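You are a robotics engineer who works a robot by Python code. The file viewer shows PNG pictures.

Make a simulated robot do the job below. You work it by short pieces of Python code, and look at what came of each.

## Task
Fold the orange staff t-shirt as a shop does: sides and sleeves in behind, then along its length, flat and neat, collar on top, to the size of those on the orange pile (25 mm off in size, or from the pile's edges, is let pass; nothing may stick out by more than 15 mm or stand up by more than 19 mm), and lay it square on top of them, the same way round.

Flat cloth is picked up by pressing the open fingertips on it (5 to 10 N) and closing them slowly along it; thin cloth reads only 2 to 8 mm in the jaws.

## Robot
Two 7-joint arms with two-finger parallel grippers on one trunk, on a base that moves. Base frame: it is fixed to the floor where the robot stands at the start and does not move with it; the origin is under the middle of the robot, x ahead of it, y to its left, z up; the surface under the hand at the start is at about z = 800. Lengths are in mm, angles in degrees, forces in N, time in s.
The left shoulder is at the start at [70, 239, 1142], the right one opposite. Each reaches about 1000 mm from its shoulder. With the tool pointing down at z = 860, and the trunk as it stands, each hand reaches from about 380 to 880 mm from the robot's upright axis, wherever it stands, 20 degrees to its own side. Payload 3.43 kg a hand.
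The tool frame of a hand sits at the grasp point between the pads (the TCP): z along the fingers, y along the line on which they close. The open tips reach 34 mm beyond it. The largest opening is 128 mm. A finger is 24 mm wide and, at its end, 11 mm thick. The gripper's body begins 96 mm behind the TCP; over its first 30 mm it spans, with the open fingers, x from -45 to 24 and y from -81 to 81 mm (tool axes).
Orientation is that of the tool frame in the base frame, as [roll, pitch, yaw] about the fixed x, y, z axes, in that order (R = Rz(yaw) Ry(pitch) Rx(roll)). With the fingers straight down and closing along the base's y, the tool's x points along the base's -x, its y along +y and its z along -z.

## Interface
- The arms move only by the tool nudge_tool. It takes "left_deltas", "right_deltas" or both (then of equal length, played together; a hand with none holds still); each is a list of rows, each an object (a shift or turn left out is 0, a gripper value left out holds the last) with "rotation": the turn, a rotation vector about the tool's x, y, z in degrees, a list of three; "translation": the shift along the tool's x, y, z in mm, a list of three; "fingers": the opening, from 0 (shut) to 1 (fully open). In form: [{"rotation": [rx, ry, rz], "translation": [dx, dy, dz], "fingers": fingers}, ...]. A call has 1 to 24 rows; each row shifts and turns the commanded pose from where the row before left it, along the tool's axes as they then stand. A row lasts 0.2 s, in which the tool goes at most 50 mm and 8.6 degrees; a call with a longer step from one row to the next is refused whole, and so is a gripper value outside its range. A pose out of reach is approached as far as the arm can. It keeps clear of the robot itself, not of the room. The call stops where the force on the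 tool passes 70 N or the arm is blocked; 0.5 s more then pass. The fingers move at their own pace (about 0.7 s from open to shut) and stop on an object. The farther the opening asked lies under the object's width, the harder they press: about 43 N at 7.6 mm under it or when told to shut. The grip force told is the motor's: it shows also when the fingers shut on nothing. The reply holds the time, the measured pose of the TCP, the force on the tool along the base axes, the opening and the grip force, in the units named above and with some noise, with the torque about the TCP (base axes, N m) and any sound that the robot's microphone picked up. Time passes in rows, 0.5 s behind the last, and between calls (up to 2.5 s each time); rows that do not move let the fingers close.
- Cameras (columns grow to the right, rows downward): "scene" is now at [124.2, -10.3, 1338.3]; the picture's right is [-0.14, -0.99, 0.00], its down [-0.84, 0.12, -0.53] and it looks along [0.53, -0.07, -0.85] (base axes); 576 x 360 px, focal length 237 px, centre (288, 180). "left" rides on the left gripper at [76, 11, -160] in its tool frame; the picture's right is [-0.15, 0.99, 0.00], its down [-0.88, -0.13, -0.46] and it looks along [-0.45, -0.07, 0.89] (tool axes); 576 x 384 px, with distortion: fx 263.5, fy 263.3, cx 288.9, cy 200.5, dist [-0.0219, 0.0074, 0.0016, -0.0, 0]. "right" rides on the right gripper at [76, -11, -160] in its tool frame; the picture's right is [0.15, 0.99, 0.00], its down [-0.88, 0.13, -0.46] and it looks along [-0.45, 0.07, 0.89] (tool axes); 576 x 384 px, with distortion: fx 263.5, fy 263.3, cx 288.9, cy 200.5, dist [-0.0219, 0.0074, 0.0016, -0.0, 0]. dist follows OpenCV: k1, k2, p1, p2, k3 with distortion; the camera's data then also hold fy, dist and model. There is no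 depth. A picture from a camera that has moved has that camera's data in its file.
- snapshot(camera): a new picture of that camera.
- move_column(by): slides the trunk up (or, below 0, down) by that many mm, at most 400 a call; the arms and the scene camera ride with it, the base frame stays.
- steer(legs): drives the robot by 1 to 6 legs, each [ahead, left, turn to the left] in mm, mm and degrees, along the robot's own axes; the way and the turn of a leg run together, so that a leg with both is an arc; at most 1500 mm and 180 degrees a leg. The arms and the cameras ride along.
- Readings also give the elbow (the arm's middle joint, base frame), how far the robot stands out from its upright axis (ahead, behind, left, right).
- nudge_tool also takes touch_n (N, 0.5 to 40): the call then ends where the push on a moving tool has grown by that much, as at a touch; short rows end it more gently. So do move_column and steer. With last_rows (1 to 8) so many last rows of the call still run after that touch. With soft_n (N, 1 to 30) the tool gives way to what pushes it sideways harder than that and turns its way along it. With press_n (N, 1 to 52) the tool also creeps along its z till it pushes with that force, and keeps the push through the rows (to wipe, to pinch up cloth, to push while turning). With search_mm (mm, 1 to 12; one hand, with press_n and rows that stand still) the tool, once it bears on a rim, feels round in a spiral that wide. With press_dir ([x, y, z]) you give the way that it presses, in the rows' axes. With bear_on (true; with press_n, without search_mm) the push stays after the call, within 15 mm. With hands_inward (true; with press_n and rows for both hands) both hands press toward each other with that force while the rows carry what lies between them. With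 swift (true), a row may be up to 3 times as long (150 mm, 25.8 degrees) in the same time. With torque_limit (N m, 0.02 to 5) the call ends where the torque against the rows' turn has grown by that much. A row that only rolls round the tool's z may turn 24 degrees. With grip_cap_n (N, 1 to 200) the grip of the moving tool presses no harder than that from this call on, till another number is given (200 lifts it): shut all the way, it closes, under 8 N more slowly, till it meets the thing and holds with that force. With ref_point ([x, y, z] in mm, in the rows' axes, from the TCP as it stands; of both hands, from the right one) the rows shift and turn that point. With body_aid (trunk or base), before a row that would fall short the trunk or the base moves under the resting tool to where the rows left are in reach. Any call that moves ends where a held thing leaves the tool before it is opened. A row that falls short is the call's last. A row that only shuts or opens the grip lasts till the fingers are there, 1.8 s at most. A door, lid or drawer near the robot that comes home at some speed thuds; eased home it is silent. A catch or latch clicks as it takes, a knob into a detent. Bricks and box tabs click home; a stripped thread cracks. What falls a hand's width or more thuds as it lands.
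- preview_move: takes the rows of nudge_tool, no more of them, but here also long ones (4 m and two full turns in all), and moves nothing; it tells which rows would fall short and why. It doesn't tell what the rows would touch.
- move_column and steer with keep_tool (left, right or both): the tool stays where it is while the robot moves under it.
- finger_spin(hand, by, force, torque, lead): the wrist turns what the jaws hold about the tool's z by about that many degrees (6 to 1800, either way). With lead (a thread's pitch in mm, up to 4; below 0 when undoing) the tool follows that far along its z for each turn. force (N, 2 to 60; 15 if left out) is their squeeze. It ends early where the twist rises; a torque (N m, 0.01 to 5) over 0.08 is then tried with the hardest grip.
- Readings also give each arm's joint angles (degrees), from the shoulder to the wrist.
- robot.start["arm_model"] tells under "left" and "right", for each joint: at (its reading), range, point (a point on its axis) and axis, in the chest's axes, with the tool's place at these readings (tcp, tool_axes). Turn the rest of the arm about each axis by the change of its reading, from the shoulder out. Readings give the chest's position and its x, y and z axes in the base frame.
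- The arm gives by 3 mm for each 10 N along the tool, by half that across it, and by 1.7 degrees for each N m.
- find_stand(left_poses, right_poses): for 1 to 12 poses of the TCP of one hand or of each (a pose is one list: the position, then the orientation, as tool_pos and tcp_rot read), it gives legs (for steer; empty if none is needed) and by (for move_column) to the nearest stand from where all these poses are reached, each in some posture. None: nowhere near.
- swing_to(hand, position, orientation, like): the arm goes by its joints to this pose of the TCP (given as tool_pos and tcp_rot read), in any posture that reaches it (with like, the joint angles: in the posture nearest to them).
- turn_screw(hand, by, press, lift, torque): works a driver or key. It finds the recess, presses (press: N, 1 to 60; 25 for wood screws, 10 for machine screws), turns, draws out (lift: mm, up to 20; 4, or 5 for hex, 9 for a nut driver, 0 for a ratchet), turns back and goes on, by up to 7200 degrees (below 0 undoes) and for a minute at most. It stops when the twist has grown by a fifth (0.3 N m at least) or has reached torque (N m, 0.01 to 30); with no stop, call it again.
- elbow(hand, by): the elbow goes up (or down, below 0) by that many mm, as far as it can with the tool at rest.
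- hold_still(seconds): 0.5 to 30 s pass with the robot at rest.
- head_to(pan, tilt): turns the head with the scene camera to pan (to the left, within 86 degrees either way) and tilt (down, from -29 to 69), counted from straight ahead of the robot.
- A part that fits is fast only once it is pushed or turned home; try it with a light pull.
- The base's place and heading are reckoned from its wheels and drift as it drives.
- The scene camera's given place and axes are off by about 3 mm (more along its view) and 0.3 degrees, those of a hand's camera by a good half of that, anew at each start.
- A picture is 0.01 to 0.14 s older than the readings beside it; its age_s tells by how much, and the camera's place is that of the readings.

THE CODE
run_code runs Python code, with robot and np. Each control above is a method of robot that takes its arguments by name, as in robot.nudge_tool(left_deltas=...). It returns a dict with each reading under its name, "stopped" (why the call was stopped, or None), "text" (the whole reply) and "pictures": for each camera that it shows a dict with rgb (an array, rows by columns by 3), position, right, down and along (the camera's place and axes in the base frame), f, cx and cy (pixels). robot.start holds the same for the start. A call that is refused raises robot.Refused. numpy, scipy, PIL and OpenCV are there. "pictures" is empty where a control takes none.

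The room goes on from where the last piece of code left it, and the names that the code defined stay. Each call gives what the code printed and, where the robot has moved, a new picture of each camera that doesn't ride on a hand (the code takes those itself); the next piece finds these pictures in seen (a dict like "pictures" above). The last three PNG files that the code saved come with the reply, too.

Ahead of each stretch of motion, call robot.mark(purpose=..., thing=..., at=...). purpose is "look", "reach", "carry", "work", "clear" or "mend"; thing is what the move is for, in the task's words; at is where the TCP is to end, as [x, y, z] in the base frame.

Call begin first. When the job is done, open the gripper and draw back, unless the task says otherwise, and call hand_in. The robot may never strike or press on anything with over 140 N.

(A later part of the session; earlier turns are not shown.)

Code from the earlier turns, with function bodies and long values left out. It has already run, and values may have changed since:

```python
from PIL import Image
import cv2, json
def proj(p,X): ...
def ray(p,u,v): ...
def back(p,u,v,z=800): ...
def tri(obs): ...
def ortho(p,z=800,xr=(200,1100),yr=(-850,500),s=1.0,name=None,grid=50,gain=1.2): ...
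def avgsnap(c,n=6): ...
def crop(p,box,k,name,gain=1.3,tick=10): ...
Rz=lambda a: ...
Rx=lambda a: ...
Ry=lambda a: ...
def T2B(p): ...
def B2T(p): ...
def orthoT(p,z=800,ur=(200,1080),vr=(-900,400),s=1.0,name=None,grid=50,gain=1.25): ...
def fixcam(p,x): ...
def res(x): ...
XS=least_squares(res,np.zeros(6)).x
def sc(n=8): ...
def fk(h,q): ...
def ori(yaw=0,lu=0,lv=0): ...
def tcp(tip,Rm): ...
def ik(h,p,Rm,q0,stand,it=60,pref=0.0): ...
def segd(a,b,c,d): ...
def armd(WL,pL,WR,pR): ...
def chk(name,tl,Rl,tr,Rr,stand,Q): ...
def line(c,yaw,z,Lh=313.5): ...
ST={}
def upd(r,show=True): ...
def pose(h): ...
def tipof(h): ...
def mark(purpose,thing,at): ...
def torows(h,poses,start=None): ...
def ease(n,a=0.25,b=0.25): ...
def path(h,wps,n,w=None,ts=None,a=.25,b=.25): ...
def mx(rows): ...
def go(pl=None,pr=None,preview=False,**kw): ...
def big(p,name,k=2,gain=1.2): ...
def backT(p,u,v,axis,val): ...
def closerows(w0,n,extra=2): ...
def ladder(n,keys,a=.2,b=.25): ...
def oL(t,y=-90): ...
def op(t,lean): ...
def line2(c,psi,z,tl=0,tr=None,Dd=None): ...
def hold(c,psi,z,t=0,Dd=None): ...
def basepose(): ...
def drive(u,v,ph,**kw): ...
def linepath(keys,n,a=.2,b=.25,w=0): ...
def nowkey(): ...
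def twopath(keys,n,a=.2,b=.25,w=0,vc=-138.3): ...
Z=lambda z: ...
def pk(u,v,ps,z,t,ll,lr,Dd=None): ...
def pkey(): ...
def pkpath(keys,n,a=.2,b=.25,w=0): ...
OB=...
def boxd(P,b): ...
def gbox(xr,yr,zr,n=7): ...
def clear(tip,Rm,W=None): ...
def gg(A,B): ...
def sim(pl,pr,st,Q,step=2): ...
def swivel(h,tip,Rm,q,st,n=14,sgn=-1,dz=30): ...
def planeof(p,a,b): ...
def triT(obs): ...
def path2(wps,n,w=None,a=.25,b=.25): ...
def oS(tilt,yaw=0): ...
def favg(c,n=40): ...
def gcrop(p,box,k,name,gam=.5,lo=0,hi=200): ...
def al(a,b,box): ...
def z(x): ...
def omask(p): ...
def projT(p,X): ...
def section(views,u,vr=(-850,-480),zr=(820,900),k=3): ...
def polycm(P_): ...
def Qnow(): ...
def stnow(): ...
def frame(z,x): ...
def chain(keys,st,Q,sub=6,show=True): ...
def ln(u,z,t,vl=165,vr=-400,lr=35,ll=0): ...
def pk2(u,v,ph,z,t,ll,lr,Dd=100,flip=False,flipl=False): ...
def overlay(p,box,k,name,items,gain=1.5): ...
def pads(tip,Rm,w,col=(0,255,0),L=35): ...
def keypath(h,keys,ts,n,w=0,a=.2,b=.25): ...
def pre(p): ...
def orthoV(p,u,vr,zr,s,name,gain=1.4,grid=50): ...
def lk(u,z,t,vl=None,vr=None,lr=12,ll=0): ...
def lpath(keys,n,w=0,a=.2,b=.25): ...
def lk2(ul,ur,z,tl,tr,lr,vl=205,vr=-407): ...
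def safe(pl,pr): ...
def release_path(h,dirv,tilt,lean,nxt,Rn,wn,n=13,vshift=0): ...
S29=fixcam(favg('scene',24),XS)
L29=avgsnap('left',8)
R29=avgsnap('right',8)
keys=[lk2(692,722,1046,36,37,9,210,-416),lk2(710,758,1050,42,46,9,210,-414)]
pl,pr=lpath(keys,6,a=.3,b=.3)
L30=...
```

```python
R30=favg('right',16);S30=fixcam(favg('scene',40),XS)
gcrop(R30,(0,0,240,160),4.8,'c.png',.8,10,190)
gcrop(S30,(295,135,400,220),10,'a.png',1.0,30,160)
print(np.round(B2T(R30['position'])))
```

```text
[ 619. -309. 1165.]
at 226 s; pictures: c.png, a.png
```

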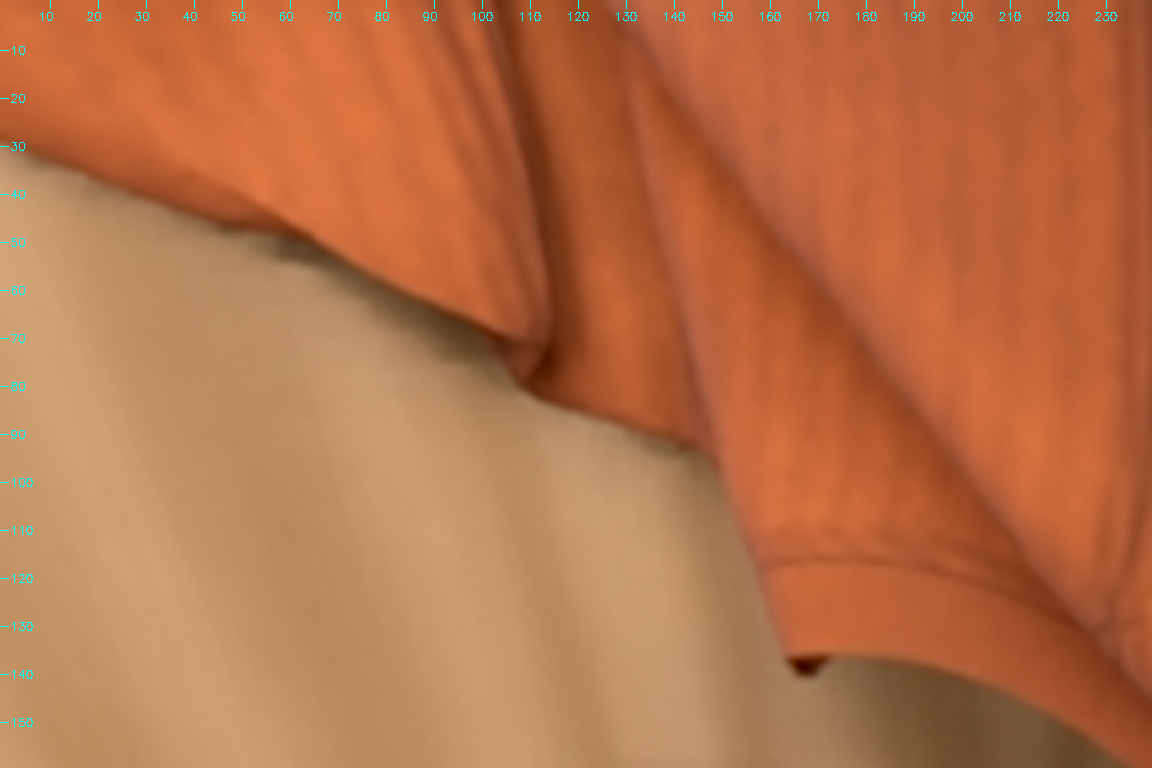

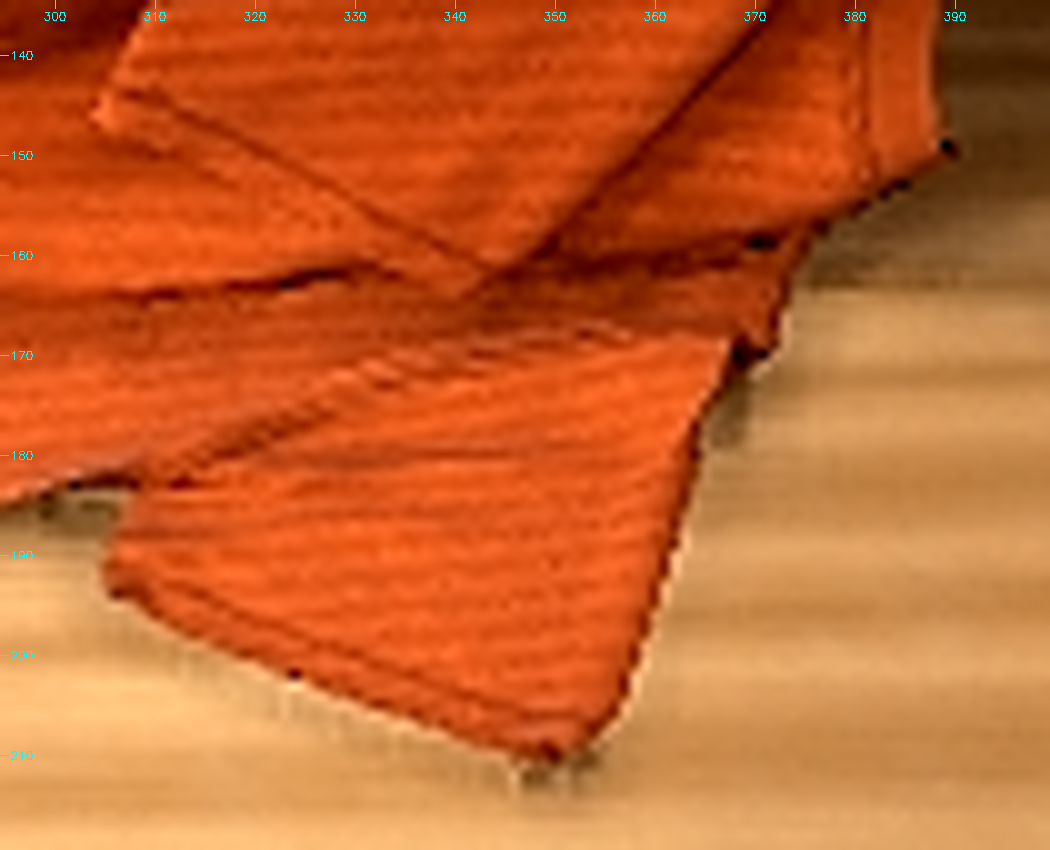

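```python
print('crest',triT([(R30,113,71),(S30,368,168.5)]))
print('foot',triT([(R30,109,81),(S30,371.5,169.5)]))
print('collar tip',triT([(R30,167,139),(S30,389.5,149.5)]))
print('seam at panel',np.round(backT(R30,148,94,2,803)),np.round(backT(S30,375,158,2,803)))
for zz in (806,815,825,835): print('A tip',zz,np.round(backT(S30,340.5,164,2,zz)))
print('A cuff corner',[np.round(backT(S30,304,147,0,u)) for u in (720,735,750)])
print('hem flap corner',np.round(backT(L30,107,151,2,803)),'fold',np.round(backT(L30,183,127,2,803)),np.round(backT(L30,183,127,2,812)))
```

```text
crest (array([ 712., -393.,  806.]), [array([-0.1,  1.1]), array([-0.3, -0.1])])
foot (array([ 706., -403.,  808.]), [array([-0.1,  1.2]), array([-0.4, -0. ])])
collar tip (array([ 737., -453.,  871.]), [array([0.1, 0.6]), array([-0.2,  0. ])])
seam at panel [ 747. -421.  803.] [ 766. -432.  803.]
A tip 806 [ 734. -303.  806.]
A tip 815 [ 725. -300.  815.]
A tip 825 [ 716. -297.  825.]
A tip 835 [ 706. -294.  835.]
A cuff corner [array([ 720., -169.,  899.]), array([ 735., -171.,  885.]), array([ 750., -172.,  872.])]
hem flap corner [623. 226. 803.] fold [725. 230. 803.] [722. 232. 812.]
at 226 s; pictures: none, as the robot has not moved
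```

```python
keys=[lk2(707,754,1035,42,46,9,210,-414),lk2(685,712,1017,41,44,9,210,-415),lk2(598,618,918,34,35,9,210,-415),lk2(516,535,831,27,27,8,210,-415),lk2(499,518,814,26,26,8,210,-415)]
pl,pr=lpath(keys,19,a=.25,b=.3)
Qe=sim(pl,pr,stnow(),Qnow(),4);Qe=sim(pl[-1:],pr[-1:],stnow(),Qe,1)
if safe(pl,pr):
    r=go(pl,pr)
    S31=sc(10);L31=avgsnap('left',6);R31=avgsnap('right',6)
    orthoT(S31,808,(400,830),(-540,270),1.35,'a.png',grid=50,gain=1.4)
    big(L31,'b.png',1.6,1.5);big(R31,'c.png',1.6,1.5)
```

```text
3 [ 715 -415 1018] L [ 99  62 -98 125  55 -71 -20] 0 [ 324  493 1232] {} R [ 101   53 -103  122 -132   79  -10] 0 [ 376 -672 1251] {'elbow-red': 35, 'upper-red': 38, 'elbow-yellow': 44} gg 445
7 [ 650 -415  957] L [ 90  65 -96 132  52 -73 -17] 0 [ 307  505 1201] {} R [  95   55 -103  130 -133   82   -7] 0 [ 365 -684 1219] {'fore-red': 42, 'elbow-red': 25, 'upper-red': 28, 'elbow-yellow': 28, 'upper-yellow': 31, 'elbow-rail': 41, 'upper-rail': 44} gg 445
11 [ 593 -415  891] L [ 81  68 -96 137  46 -74 -13] 0 [ 289  513 1169] {} R [  87   57 -104  135 -136   84   -4] 0 [ 354 -692 1183] {'fore-red': 37, 'elbow-red': 20, 'upper-red': 23, 'fore-yellow': 34, 'elbow-yellow': 17, 'upper-yellow': 20} gg 446
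15 [ 537 -415  833] L [ 71  69 -96 140  41 -74 -11] 0 [ 271  518 1140] {} R [  78   59 -104  138 -140   85   -2] 0 [ 340 -699 1146] {'fore-red': 38, 'elbow-red': 21, 'upper-red': 24, 'fore-yellow': 24, 'elbow-yellow': 7, 'upper-yellow': 10} gg 449
0 [ 518 -415  814] L [ 66  69 -94 141  38 -75 -10] 0 [ 262  519 1126] {} R [  73   59 -102  139 -142   86   -2] 0 [ 332 -701 1127] {'fore-red': 41, 'elbow-red': 24, 'upper-red': 27, 'fore-yellow': 21, 'elbow-yellow': 4, 'upper-yellow': 7} gg 449
max step {'left_deltas': (np.float64(21.7), np.float64(1.3)), 'right_deltas': (np.float64(26.9), np.float64(1.5))}
every row is in reach
max step {'left_deltas': (np.float64(21.7), np.float64(1.3)), 'right_deltas': (np.float64(26.9), np.float64(1.5))}
t 230.5 stopped None
left tip [500.2 208.5 812.9] z [ 0.4 -0.  -0.9] y [0.9 0.  0.4] F [ 1.1 -0.2  1.2] w 4.1 g 40.1 q [  84   68 -116  142   35  -69   -3] elb [ 284.  514. 1169.]
right tip [ 517.6 -414.2  815.1] z [ 0.4 -0.1 -0.9] y [ 0.9 -0.   0.4] F [-0.7  0.7  0. ] w 3.3 g 42.6 q [  86   57 -117  140 -142   82    6] elb [ 358. -694. 1170.]
base [39.1, -106.5, 6.4] chest [45.6, -107.6, 1201.6]
  > left joints allow a turn about the tool's z of: [180.0, -190.0]
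  > right joints allow a turn about the tool's z of: [220.0, -190.0]
  > stops so far: 1
at 231 s; pictures: scene, a.png, b.png, c.png
```

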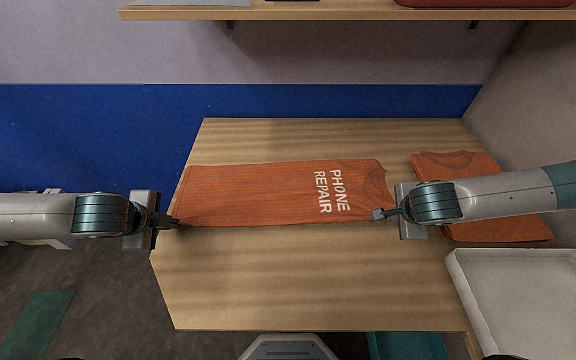

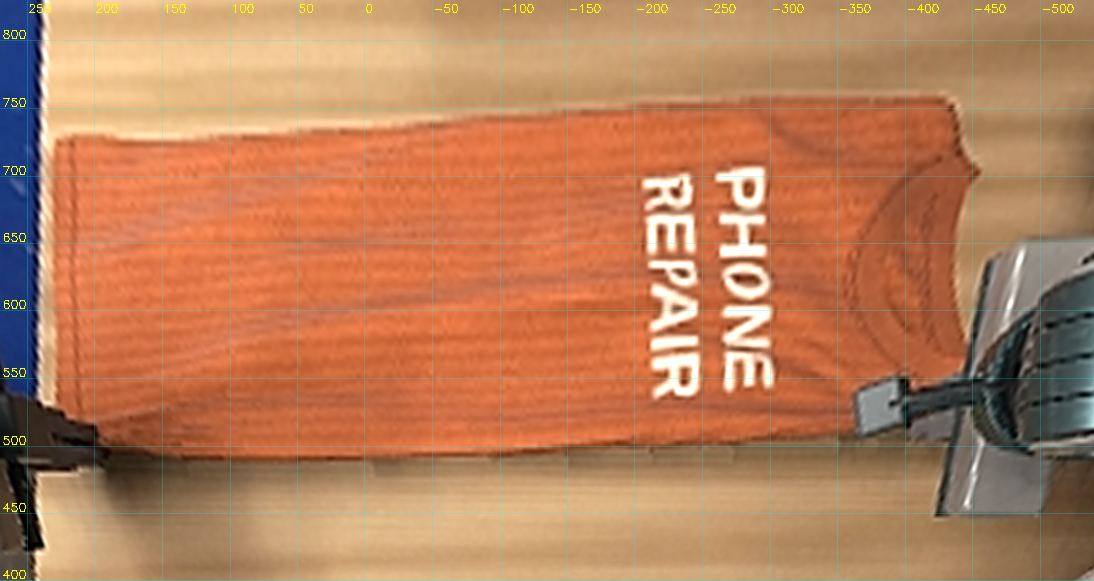

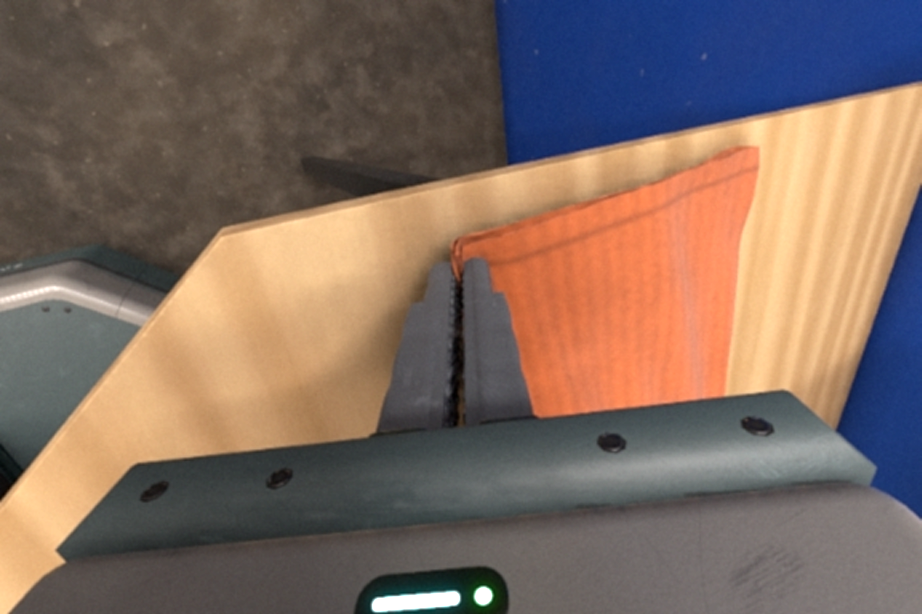

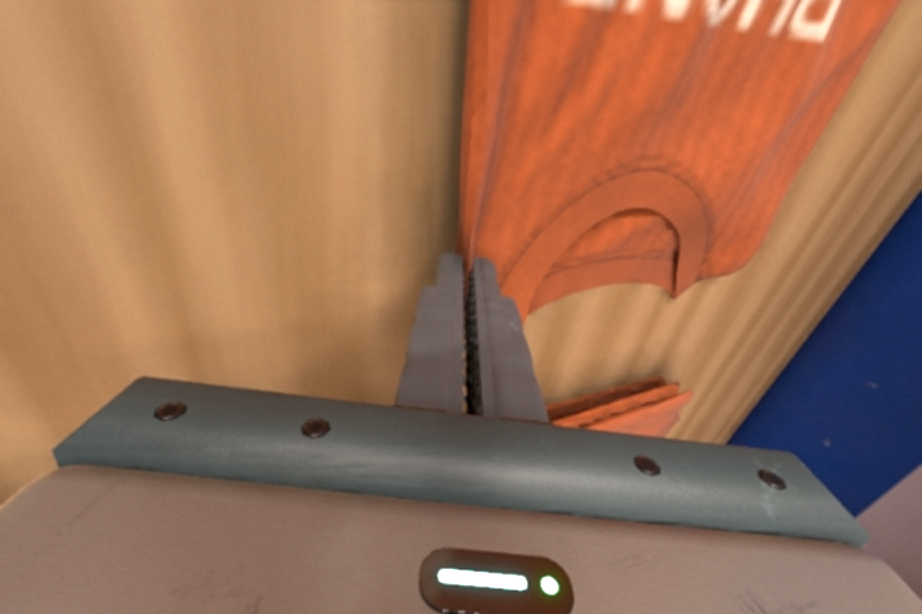

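```python
import inspect
p=sc(12); big(p,'s.png',2,1.2)
orthoT(p,808,(350,900),(-560,330),1.3,'o.png')
pl_=avgsnap('left',6);pr_=avgsnap('right',6)
im=np.hstack([pl_['rgb'],pr_['rgb']]);Image.fromarray(np.clip(cv2.resize(im,None,fx=1.5,fy=1.5,interpolation=cv2.INTER_CUBIC)*1.2,0,255).astype(np.uint8)).save('h.png')
print(tipof('left'),tipof('right'))
```

```text
[500.2 208.5 812.9] [ 517.6 -414.2  815.1]
at 231 s; pictures: s.png, o.png, h.png
```

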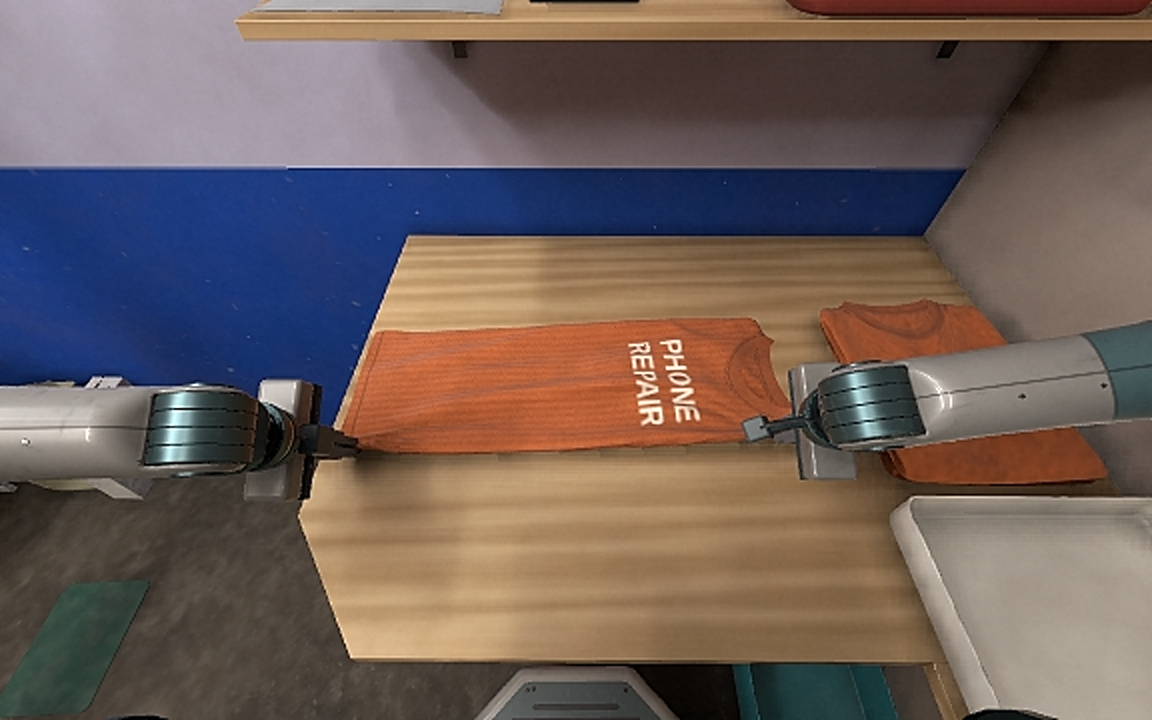

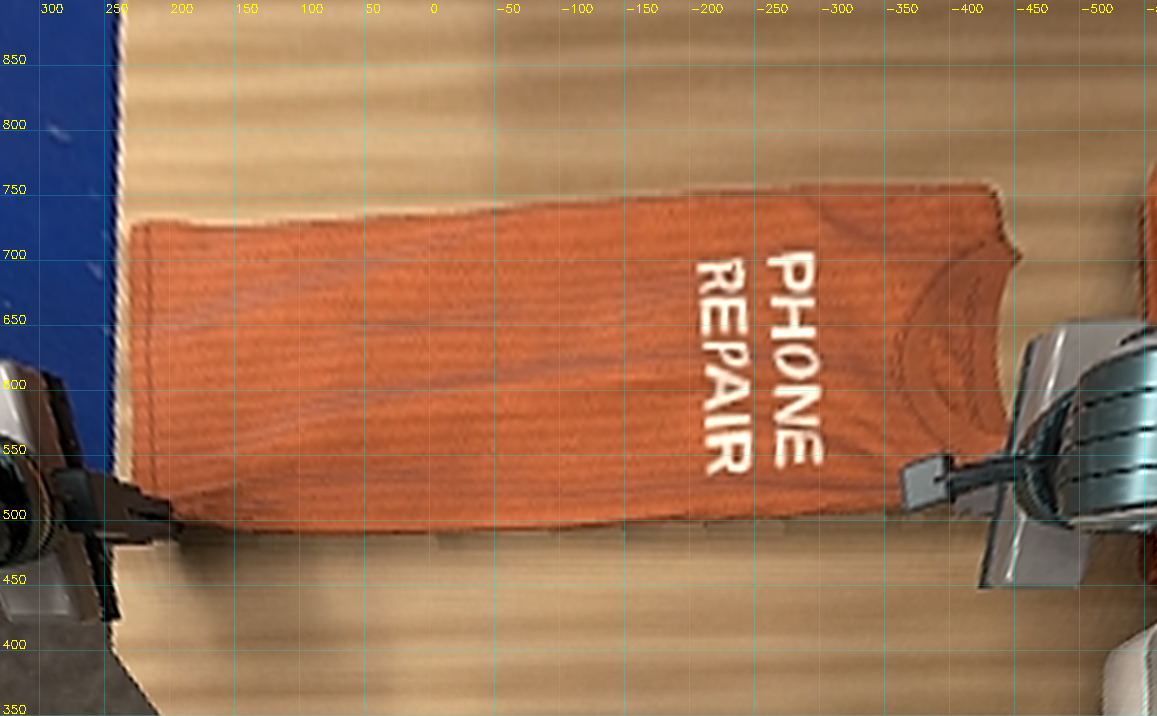

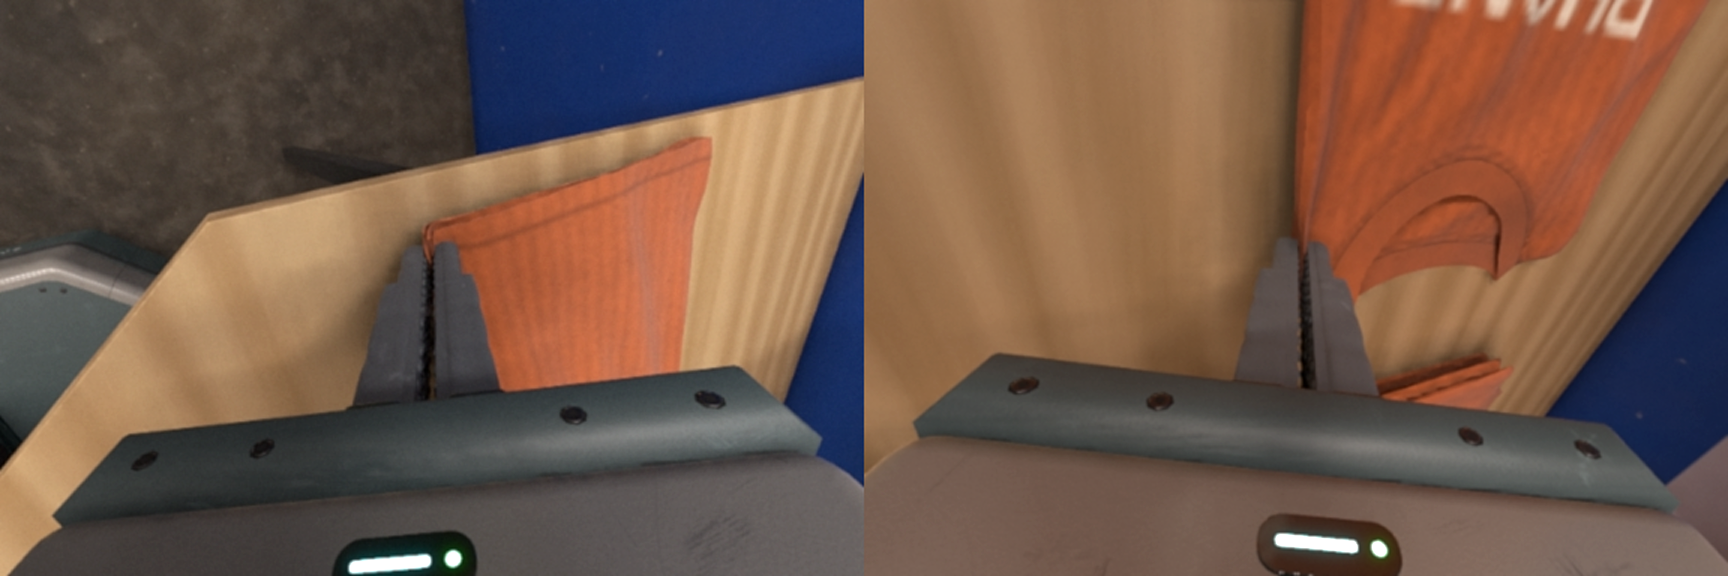

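```python
tl,tr=tipof('left'),tipof('right')
dl=np.array([-12,0,-1.]);dr=np.array([-8,0,-1.5])
NL=(np.array([520,70,915.]),Rz(-35)@op(0,5));NR=(np.array([490,-250,915.]),Rz(-35)@op(0,-3))
def relp(t0,Rr,tilt,lean,N,wn,n=14):
    dirv=np.array([-1,0,0.])
    p_=[(t0+dirv*1+[0,0,-1],Rr,22),(t0+dirv*8+[0,0,-1],Rr,24)]
    q=path2([p_[-1][:2],(t0+dirv*26+[0,0,12],Rr),(t0+dirv*26+[0,0,55],op(tilt*.7,lean)),N],n,None,a=.3,b=.25)
    return p_+[(a,b,24 if i<3 else wn) for i,(a,b,w) in enumerate(q)]
pl=[(tl+dl*f,op(26,0),0) for f in(.25,.7,1,1)]+relp(tl+dl,op(26,0),26,0,NL,44)
pr=[(tr+dr*f,op(26,8),0) for f in(.25,.7,1,1)]+relp(tr+dr,op(26,8),26,8,NR,44)
print(safe(pl,pr))
Q=sim(pl,pr,stnow(),Qnow(),2)
print(stnow(),OB)
S1=(21.7,-43.8,-35,stnow()[3])
for f in (.25,.5,.75,1):
    s=tuple(np.array(stnow())*(1-f)+np.array(S1)*f);Q=chain([('drv',NL,NR)],s,Q)
Q=chain([('N',NL,NR),('hov',*pk2(612,-95,-90,860,0,23,-7,110)),('pin',*pk2(612,-95,-90,808,0,23,-7,110))],S1,Q)
```

```text
max step {'left_deltas': (np.float64(26.7), np.float64(4.7)), 'right_deltas': (np.float64(27.4), np.float64(4.7))}
left hand would fall short: row 7, 8 (row 7: joint 4 at its end (1 is at the shoulder); short by 9.0 mm and 0.0 degrees; another posture of the arm reaches the last pose; with body_aid the robot looks for a place from which the rows are in reach)
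right hand would fall short: row 8 (row 8: joint 4 at its end (1 is at the shoulder); short by 11.0 mm and 0.0 degrees; another posture of the arm reaches the last pose; with body_aid the robot looks for a place from which the rows are in reach)
False
1 [ 512 -414  814] L [  78   69 -109  142   36  -72   -5] 0 [ 276  517 1153] {} R [  81   58 -111  140 -142   84    3] 0 [ 344 -697 1151] {'fore-red': 37, 'elbow-red': 20, 'upper-red': 23, 'fore-yellow': 26, 'elbow-yellow': 9, 'upper-yellow': 12} gg 446
3 [ 510 -414  814] L [  74   69 -104  143   36  -73   -6] 0 [ 269  519 1144] {} R [  77   59 -107  140 -143   85    1] 0 [ 337 -699 1139] {'fore-red': 38, 'elbow-red': 21, 'upper-red': 24, 'fore-yellow': 23, 'elbow-yellow': 6, 'upper-yellow': 9} gg 446
5 [ 502 -414  813] L [  70   70 -101  144   35  -74   -6] 0 [ 262  521 1136] {} R [  75   59 -105  141 -143   87    1] 0 [ 331 -702 1130] {'fore-red': 40, 'elbow-red': 23, 'upper-red': 26, 'fore-yellow': 20, 'elbow-yellow': 3, 'upper-yellow': 6} gg 446
7 [ 485 -414  823] L [ 65  72 -95 144  35 -77  -7] 38 [ 247  526 1130] {} R [  73   60 -102  144 -143   90    1] 11 [ 323 -706 1126] {'fore-red': 43, 'elbow-red': 26, 'upper-red': 29, 'fore-yellow': 15, 'elbow-yellow': -1, 'upper-yellow': 1} gg 446
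9 [ 484 -414  864] L [ 72  71 -89 144  55 -81 -13] 26 [ 258  525 1151] {} R [  80   60  -98  144 -126   91   -3] 0 [ 331 -706 1159] {'fore-red': 36, 'elbow-red': 19, 'upper-red': 22, 'fore-yellow': 15, 'elbow-yellow': -1, 'upper-yellow': 1} gg 446
11 [ 484 -407  885] L [ 77  70 -87 143  67 -82 -24] 0 [ 268  522 1164] {} R [  85   60  -96  141 -115   90    1] 0 [ 340 -702 1177] {'fore-red': 35, 'elbow-red': 18, 'upper-red': 21, 'fore-yellow': 20, 'elbow-yellow': 3, 'upper-yellow': 6} gg 437
13 [ 485 -379  900] L [ 81  66 -87 139  76 -84 -32] 0 [ 301  507 1172] {} R [  88   56  -95  138 -107   90    9] 0 [ 363 -686 1191] {'fore-red': 40, 'elbow-red': 23, 'upper-red': 26, 'fore-yellow': 42, 'elbow-yellow': 25, 'upper-yellow': 28} gg 387
15 [ 487 -335  910] L [ 84  58 -88 133  83 -85 -39] 0 [ 349  477 1179] {} R [  90   50  -95  135 -100   88   20] 0 [ 396 -657 1202] {} gg 307
17 [ 489 -280  914] L [ 87  50 -90 126  89 -86 -45] 0 [ 400  434 1188] {} R [ 91  43 -95 131 -95  85  30] 0 [ 431 -619 1208] {} gg 212
19 [ 490 -250  915] L [ 89  45 -92 121  92 -85 -49] 0 [ 424  409 1195] {} R [ 92  39 -96 129 -93  83  35] 0 [ 447 -597 1212] {} gg 163
(np.float64(26.792517290672507), np.float64(-110.24164828788172), -0.09999999999999964, 1201.6) {'shelf': ([692, -880, 1247], [1020, 212, 1271]), 'bin': ([712, -720, 1270], [1000, -290, 1390]), 'red': ([385, -815, 1135], [670, -772, 1282]), 'yellow': ([60, -815, 1025], [328, -770, 1282]), 'rail': ([30, -870, 1255], [700, -785, 1290]), 'wall': ([-1000, -1000, 0], [1020, -858, 2500]), 'tray': ([25, -850, 800], [403, -512, 850])}
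drv err 0 L [ 90  55 -93 128  91 -84 -43] [ 453  417 1200] {} R [ 93  31 -97 123 -92  81  28] [ 408 -590 1221] {} gg 163
drv err 0 L [ 90  65 -94 133  91 -83 -39] [ 479  423 1201] {} R [ 94  23 -98 116 -90  80  21] [ 367 -577 1228] {} gg 163
drv err 0 L [ 89  75 -93 138  90 -84 -36] [ 498  425 1199] {} R [ 94  14 -98 109 -89  79  13] [ 326 -558 1231] {} gg 163
drv err 0 L [ 87  86 -91 143  90 -84 -34] [ 510  426 1198] {} R [ 94   6 -98 101 -87  79   5] [ 287 -534 1233] {} gg 163
N err 0 L [ 85  86 -89 143  90 -84 -34] [ 510  426 1198] {} R [ 95   6 -99 101 -87  78   5] [ 287 -533 1236] {} gg 163
hov err 0 L [  81   52  -91   88  107  -90 -111] [ 633  209 1158] {'elbow-shelf': 42} R [  88  -17 -100   84  -97   78   67] [ 358 -384 1185] {} gg 56
pin err 0 L [  77   51  -93   85  105  -86 -113] [ 632  202 1136] {} R [  80  -16 -100   82 -104   78   66] [ 353 -382 1131] {} gg 56
at 231 s; pictures: scene
```

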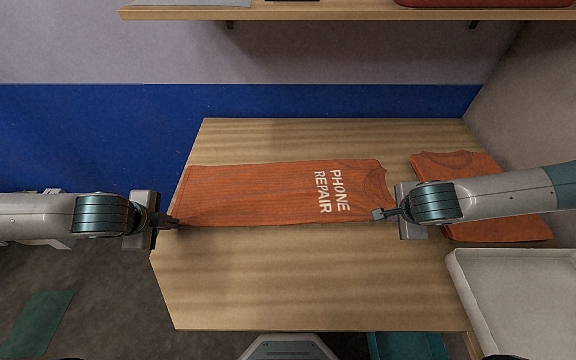

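```python
def relp(t0,ts,ls,N,wn,n=14):
    dirv=np.array([-1,0,0.])
    p_=[(t0+dirv*1+[0,0,-1],op(ts[0],ls[0]),22),(t0+dirv*8+[0,0,-1.5],op(ts[1],ls[1]),24)]
    q=path2([p_[-1][:2],(t0+dirv*26+[0,0,10],op(ts[2],ls[2])),(t0+dirv*26+[0,0,55],op(ts[3],ls[3])),N],n,None,a=.3,b=.25)
    return p_+[(a,b,24 if i<3 else wn) for i,(a,b,w) in enumerate(q)]
NL=(np.array([540,70,915.]),Rz(-35)@op(0,5));NR=(np.array([490,-250,915.]),Rz(-35)@op(0,-3))
pl=[(tl+dl*f,op(26-4*f,0),0) for f in(.25,.7,1,1)]+relp(tl+dl,(22,20,13,8),(0,0,0,0),NL,44)
pr=[(tr+dr*f,op(26-4*f,8+1*f),0) for f in(.25,.7,1,1)]+relp(tr+dr,(22,20,14,8),(9,9,10,10),NR,44)
print(safe(pl,pr))
Q=sim(pl,pr,stnow(),Qnow(),1)
```

```text
max step {'left_deltas': (np.float64(29.1), np.float64(4.7)), 'right_deltas': (np.float64(28.4), np.float64(4.7))}
every row is in reach
True
0 [ 516 -414  815] L [  81   68 -112  141   38  -70   -5] 0 [ 284  514 1162] {} R [  84   57 -114  139 -140   82    3] 0 [ 351 -693 1162] {'fore-red': 38, 'elbow-red': 21, 'upper-red': 24, 'fore-yellow': 32, 'elbow-yellow': 15, 'upper-yellow': 18} gg 445
1 [ 512 -414  814] L [  80   68 -109  141   41  -71   -7] 0 [ 282  515 1158] {} R [  82   57 -111  139 -138   84    1] 0 [ 351 -692 1157] {'fore-red': 38, 'elbow-red': 21, 'upper-red': 24, 'fore-yellow': 32, 'elbow-yellow': 15, 'upper-yellow': 18} gg 444
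2 [ 510 -414  814] L [  78   68 -106  141   43  -72   -8] 0 [ 280  516 1154] {} R [  81   57 -109  138 -136   84    0] 0 [ 350 -692 1152] {'fore-red': 39, 'elbow-red': 22, 'upper-red': 25, 'fore-yellow': 33, 'elbow-yellow': 16, 'upper-yellow': 19} gg 443
3 [ 510 -414  814] L [  76   68 -104  141   43  -73   -9] 0 [ 277  516 1150] {} R [  80   57 -108  138 -136   85    0] 0 [ 348 -693 1148] {'fore-red': 39, 'elbow-red': 22, 'upper-red': 25, 'fore-yellow': 31, 'elbow-yellow': 14, 'upper-yellow': 17} gg 443
4 [ 509 -414  813] L [  74   69 -103  141   43  -73   -9] 0 [ 275  517 1146] {} R [  79   57 -106  138 -136   86   -1] 0 [ 346 -694 1144] {'fore-red': 39, 'elbow-red': 22, 'upper-red': 25, 'fore-yellow': 30, 'elbow-yellow': 13, 'upper-yellow': 16} gg 443
5 [ 502 -414  812] L [  74   69 -101  141   46  -74  -10] 0 [ 274  517 1144] {} R [  78   58 -105  138 -134   86   -2] 0 [ 346 -694 1143] {'fore-red': 39, 'elbow-red': 22, 'upper-red': 25, 'fore-yellow': 29, 'elbow-yellow': 12, 'upper-yellow': 15} gg 443
6 [ 496 -414  813] L [  73   69 -100  141   48  -75  -11] 0 [ 273  517 1143] {} R [  78   57 -105  138 -132   87   -2] 0 [ 346 -694 1143] {'fore-red': 39, 'elbow-red': 22, 'upper-red': 25, 'fore-yellow': 30, 'elbow-yellow': 13, 'upper-yellow': 16} gg 442
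7 [ 488 -414  818] L [ 73  69 -98 141  51 -76 -12] 0 [ 273  517 1144] {} R [  79   57 -104  139 -129   88   -3] 0 [ 348 -693 1146] {'fore-red': 39, 'elbow-red': 22, 'upper-red': 25, 'fore-yellow': 31, 'elbow-yellow': 14, 'upper-yellow': 17} gg 441
8 [ 484 -414  827] L [ 74  69 -97 140  57 -78 -14] 0 [ 277  516 1149] {} R [  81   57 -103  138 -123   89   -4] 0 [ 352 -691 1154] {'fore-red': 39, 'elbow-red': 22, 'upper-red': 25, 'fore-yellow': 34, 'elbow-yellow': 17, 'upper-yellow': 20} gg 439
9 [ 484 -414  853] L [ 77  68 -94 139  65 -80 -17] 0 [ 281  516 1159] {} R [  85   57 -101  137 -115   90   -7] 0 [ 355 -691 1173] {'fore-red': 38, 'elbow-red': 21, 'upper-red': 24, 'fore-yellow': 35, 'elbow-yellow': 18, 'upper-yellow': 21} gg 439
10 [ 484 -414  871] L [ 80  68 -93 138  72 -83 -19] 0 [ 285  515 1170] {} R [  88   57 -101  136 -109   90   -8] 0 [ 357 -690 1186] {'fore-red': 38, 'elbow-red': 21, 'upper-red': 24, 'fore-yellow': 36, 'elbow-yellow': 19, 'upper-yellow': 22} gg 440
11 [ 484 -409  881] L [ 82  68 -92 137  75 -83 -24] 0 [ 287  514 1175] {} R [  89   57 -100  135 -106   90   -5] 0 [ 356 -691 1193] {'fore-red': 37, 'elbow-red': 20, 'upper-red': 23, 'fore-yellow': 35, 'elbow-yellow': 18, 'upper-yellow': 21} gg 436
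12 [ 484 -399  890] L [ 83  67 -91 136  79 -83 -29] 0 [ 297  510 1179] {} R [  90   56  -99  135 -103   89   -1] 0 [ 361 -688 1199] {'fore-red': 39, 'elbow-red': 22, 'upper-red': 25, 'fore-yellow': 40, 'elbow-yellow': 23, 'upper-yellow': 26} gg 420
13 [ 485 -384  898] L [ 85  64 -91 134  82 -84 -33] 0 [ 312  501 1183] {} R [  91   55  -99  134 -100   88    4] 0 [ 369 -681 1204] {'fore-red': 44, 'elbow-red': 27, 'upper-red': 30, 'elbow-yellow': 33, 'upper-yellow': 36} gg 393
14 [ 486 -363  904] L [ 86  61 -91 132  84 -84 -37] 0 [ 333  489 1187] {} R [ 92  53 -98 133 -98  88  10] 0 [ 382 -670 1208] {'elbow-red': 36, 'upper-red': 39} gg 358
15 [ 487 -338  909] L [ 87  57 -91 129  87 -85 -41] 0 [ 357  472 1190] {} R [ 92  50 -98 132 -96  86  16] 0 [ 397 -656 1212] {} gg 315
16 [ 488 -309  913] L [ 88  53 -92 126  89 -85 -44] 0 [ 383  451 1194] {} R [ 93  46 -97 132 -94  85  23] 0 [ 414 -638 1214] {} gg 266
17 [ 489 -281  914] L [ 89  49 -92 122  91 -85 -48] 0 [ 406  429 1197] {} R [ 93  43 -97 131 -94  84  29] 0 [ 431 -619 1216] {} gg 219
18 [ 490 -261  915] L [ 90  46 -93 119  92 -84 -50] 0 [ 421  412 1200] {} R [ 93  41 -97 130 -93  83  33] 0 [ 442 -604 1217] {} gg 187
19 [ 490 -250  915] L [ 90  44 -93 118  93 -84 -51] 0 [ 429  403 1202] {} R [ 93  39 -97 129 -93  82  35] 0 [ 447 -596 1218] {} gg 171
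at 231 s; pictures: scene
```

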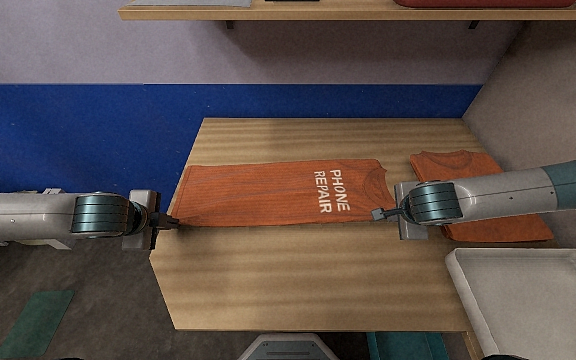

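```python
mark('work','orange staff t-shirt: draw the side fold smooth',tcp(*pr[3][:2]))
go(pl[:3],pr[:3])
p=sc(12)
orthoT(p,808,(350,900),(-560,330),1.3,'o.png')
pl_=avgsnap('left',6);pr_=avgsnap('right',6)
im=np.hstack([pl_['rgb'],pr_['rgb']]);Image.fromarray(np.clip(cv2.resize(im,None,fx=1.5,fy=1.5,interpolation=cv2.INTER_CUBIC)*1.2,0,255).astype(np.uint8)).save('h.png')
```

```text
max step {'left_deltas': (np.float64(4.4), np.float64(1.8)), 'right_deltas': (np.float64(2.6), np.float64(1.9))}
t 231.9 stopped None
left tip [488.5 208.8 812.4] z [ 0.4  0.  -0.9] y [ 0.9 -0.   0.4] F [1.6 0.3 1.5] w 4.1 g 40.2 q [  86   68 -116  142   42  -70   -5] elb [ 287.  513. 1174.]
right tip [ 509.3 -414.3  814.2] z [ 0.4 -0.2 -0.9] y [ 0.9 -0.   0.4] F [-0.3  0.9  0.5] w 3.3 g 42.3 q [  87   56 -117  139 -136   83    5] elb [ 365. -688. 1175.]
base [39.1, -106.5, 6.4] chest [45.7, -107.6, 1201.5]
  > left joints allow a turn about the tool's z of: [180.0, -190.0]
  > right joints allow a turn about the tool's z of: [200.0, -190.0]
  > stops so far: 1
at 232 s; pictures: scene, o.png, h.png
```

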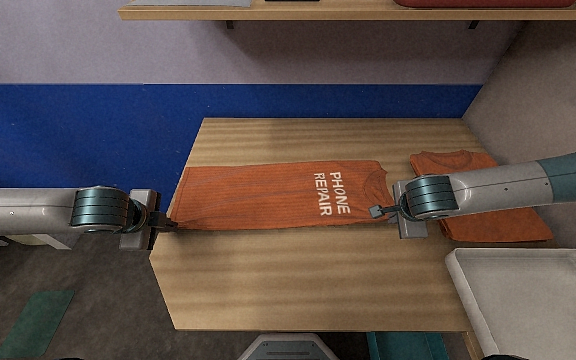

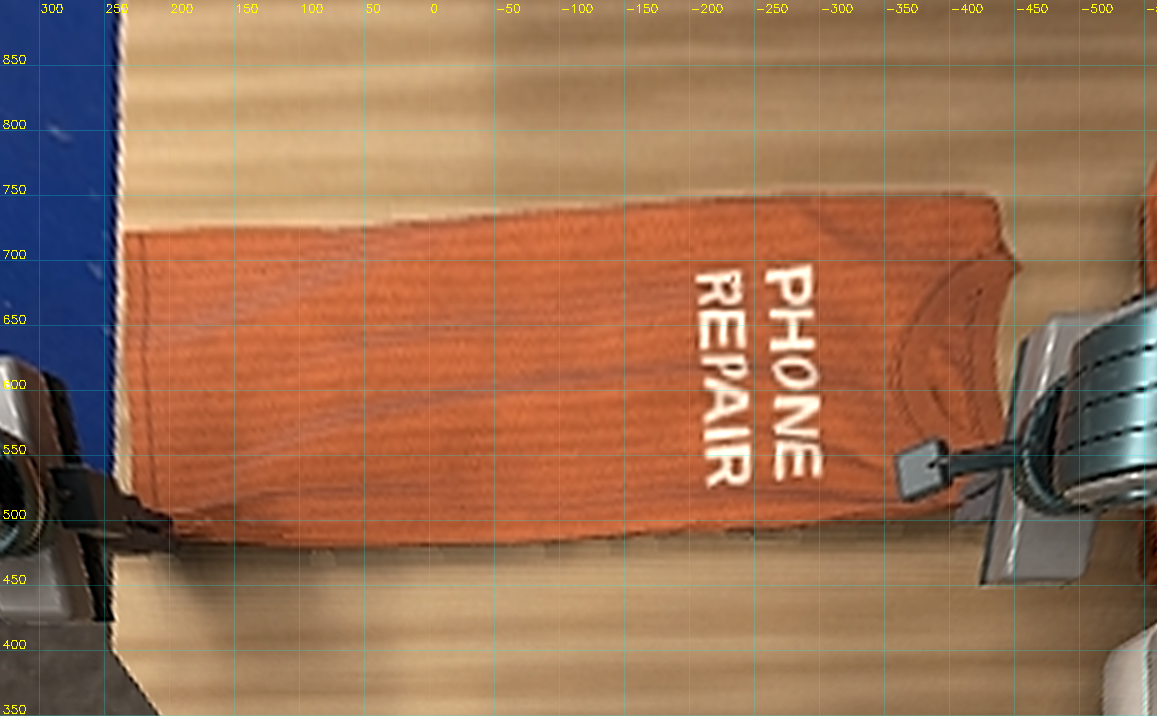

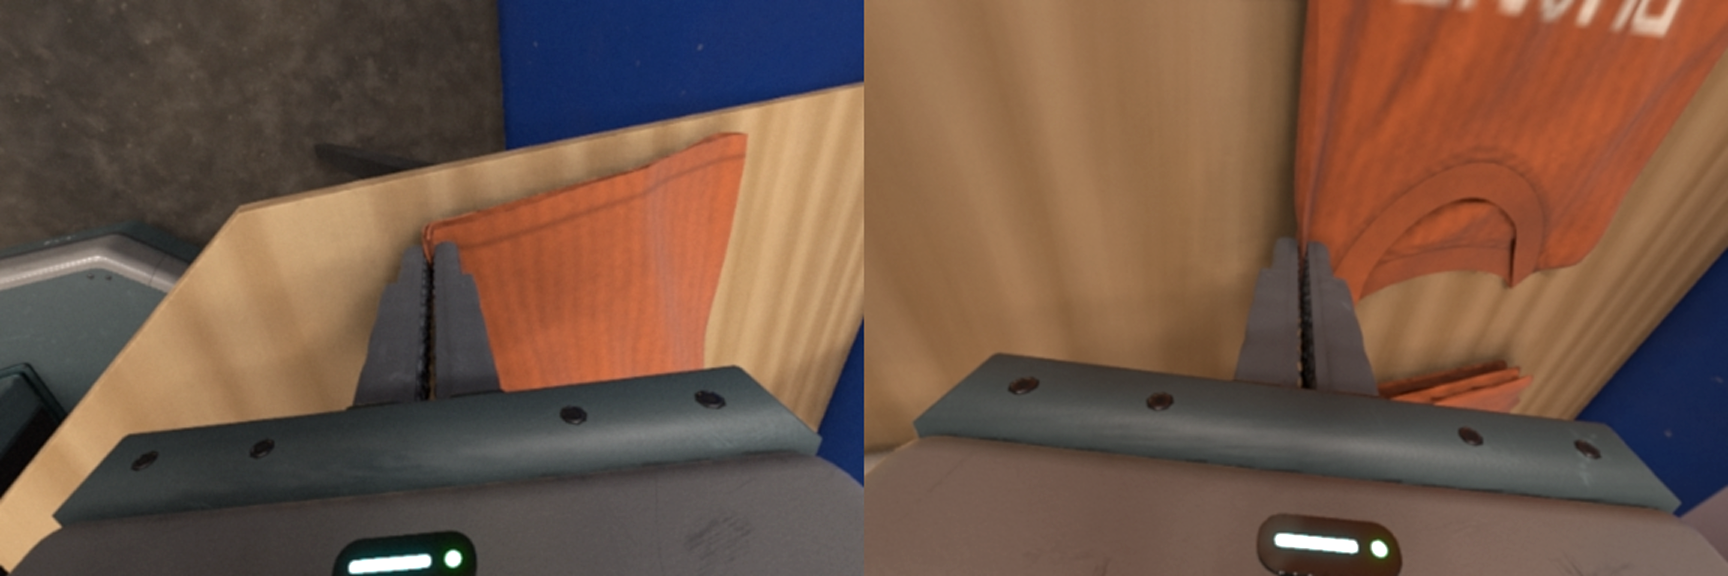

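```python
print(tipof('left'),tipof('right'),ST['time'])
pl2=relp(tipof('left'),(22,20,13,8),(0,0,0,0),NL,44)
pr2=relp(tipof('right')+[0,0,-.7],(22,20,14,8),(9,9,10,10),NR,44)
if safe(pl2,pr2):
    mark('clear','orange staff t-shirt: let go of the side fold',tcp(*NR))
    go(pl2,pr2)
    p=sc(12);big(p,'s.png',2,1.2)
    orthoT(p,808,(350,900),(-560,330),1.3,'o.png')
    pl_=avgsnap('left',6);pr_=avgsnap('right',6)
    im=np.hstack([pl_['rgb'],pr_['rgb']]);Image.fromarray(np.clip(cv2.resize(im,None,fx=1.5,fy=1.5,interpolation=cv2.INTER_CUBIC)*1.2,0,255).astype(np.uint8)).save('h.png')
```

```text
[488.5 208.8 812.4] [ 509.3 -414.3  814.2] 231.9
max step {'left_deltas': (np.float64(29.1), np.float64(4.7)), 'right_deltas': (np.float64(28.4), np.float64(4.7))}
every row is in reach
max step {'left_deltas': (np.float64(29.1), np.float64(4.7)), 'right_deltas': (np.float64(28.4), np.float64(4.7))}
t 235.6 stopped None
left tip [540.4  70.1 914.3] z [-0.1 -0.1 -1. ] y [ 0.8 -0.6 -0. ] F [-0.3  0.6  0.8] w 44.0 g 0.2 q [ 100   43 -106  119   96  -75  -51] elb [ 429.  398. 1252.]
right tip [ 489.2 -250.8  914.4] z [ 0.  0. -1.] y [ 0.8 -0.6  0. ] F [-0.3 -0.6 -1.5] w 44.0 g 0.1 q [  98   39 -102  131  -92   78   37] elb [ 452. -595. 1242.]
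base [39.1, -106.5, 6.4] chest [46.9, -107.5, 1202.2]
  > left joints allow a turn about the tool's z of: [120.0, -230.0]
  > right joints allow a turn about the tool's z of: [130.0, -200.0]
  > stops so far: 1
at 236 s; pictures: scene, s.png, o.png, h.png
```

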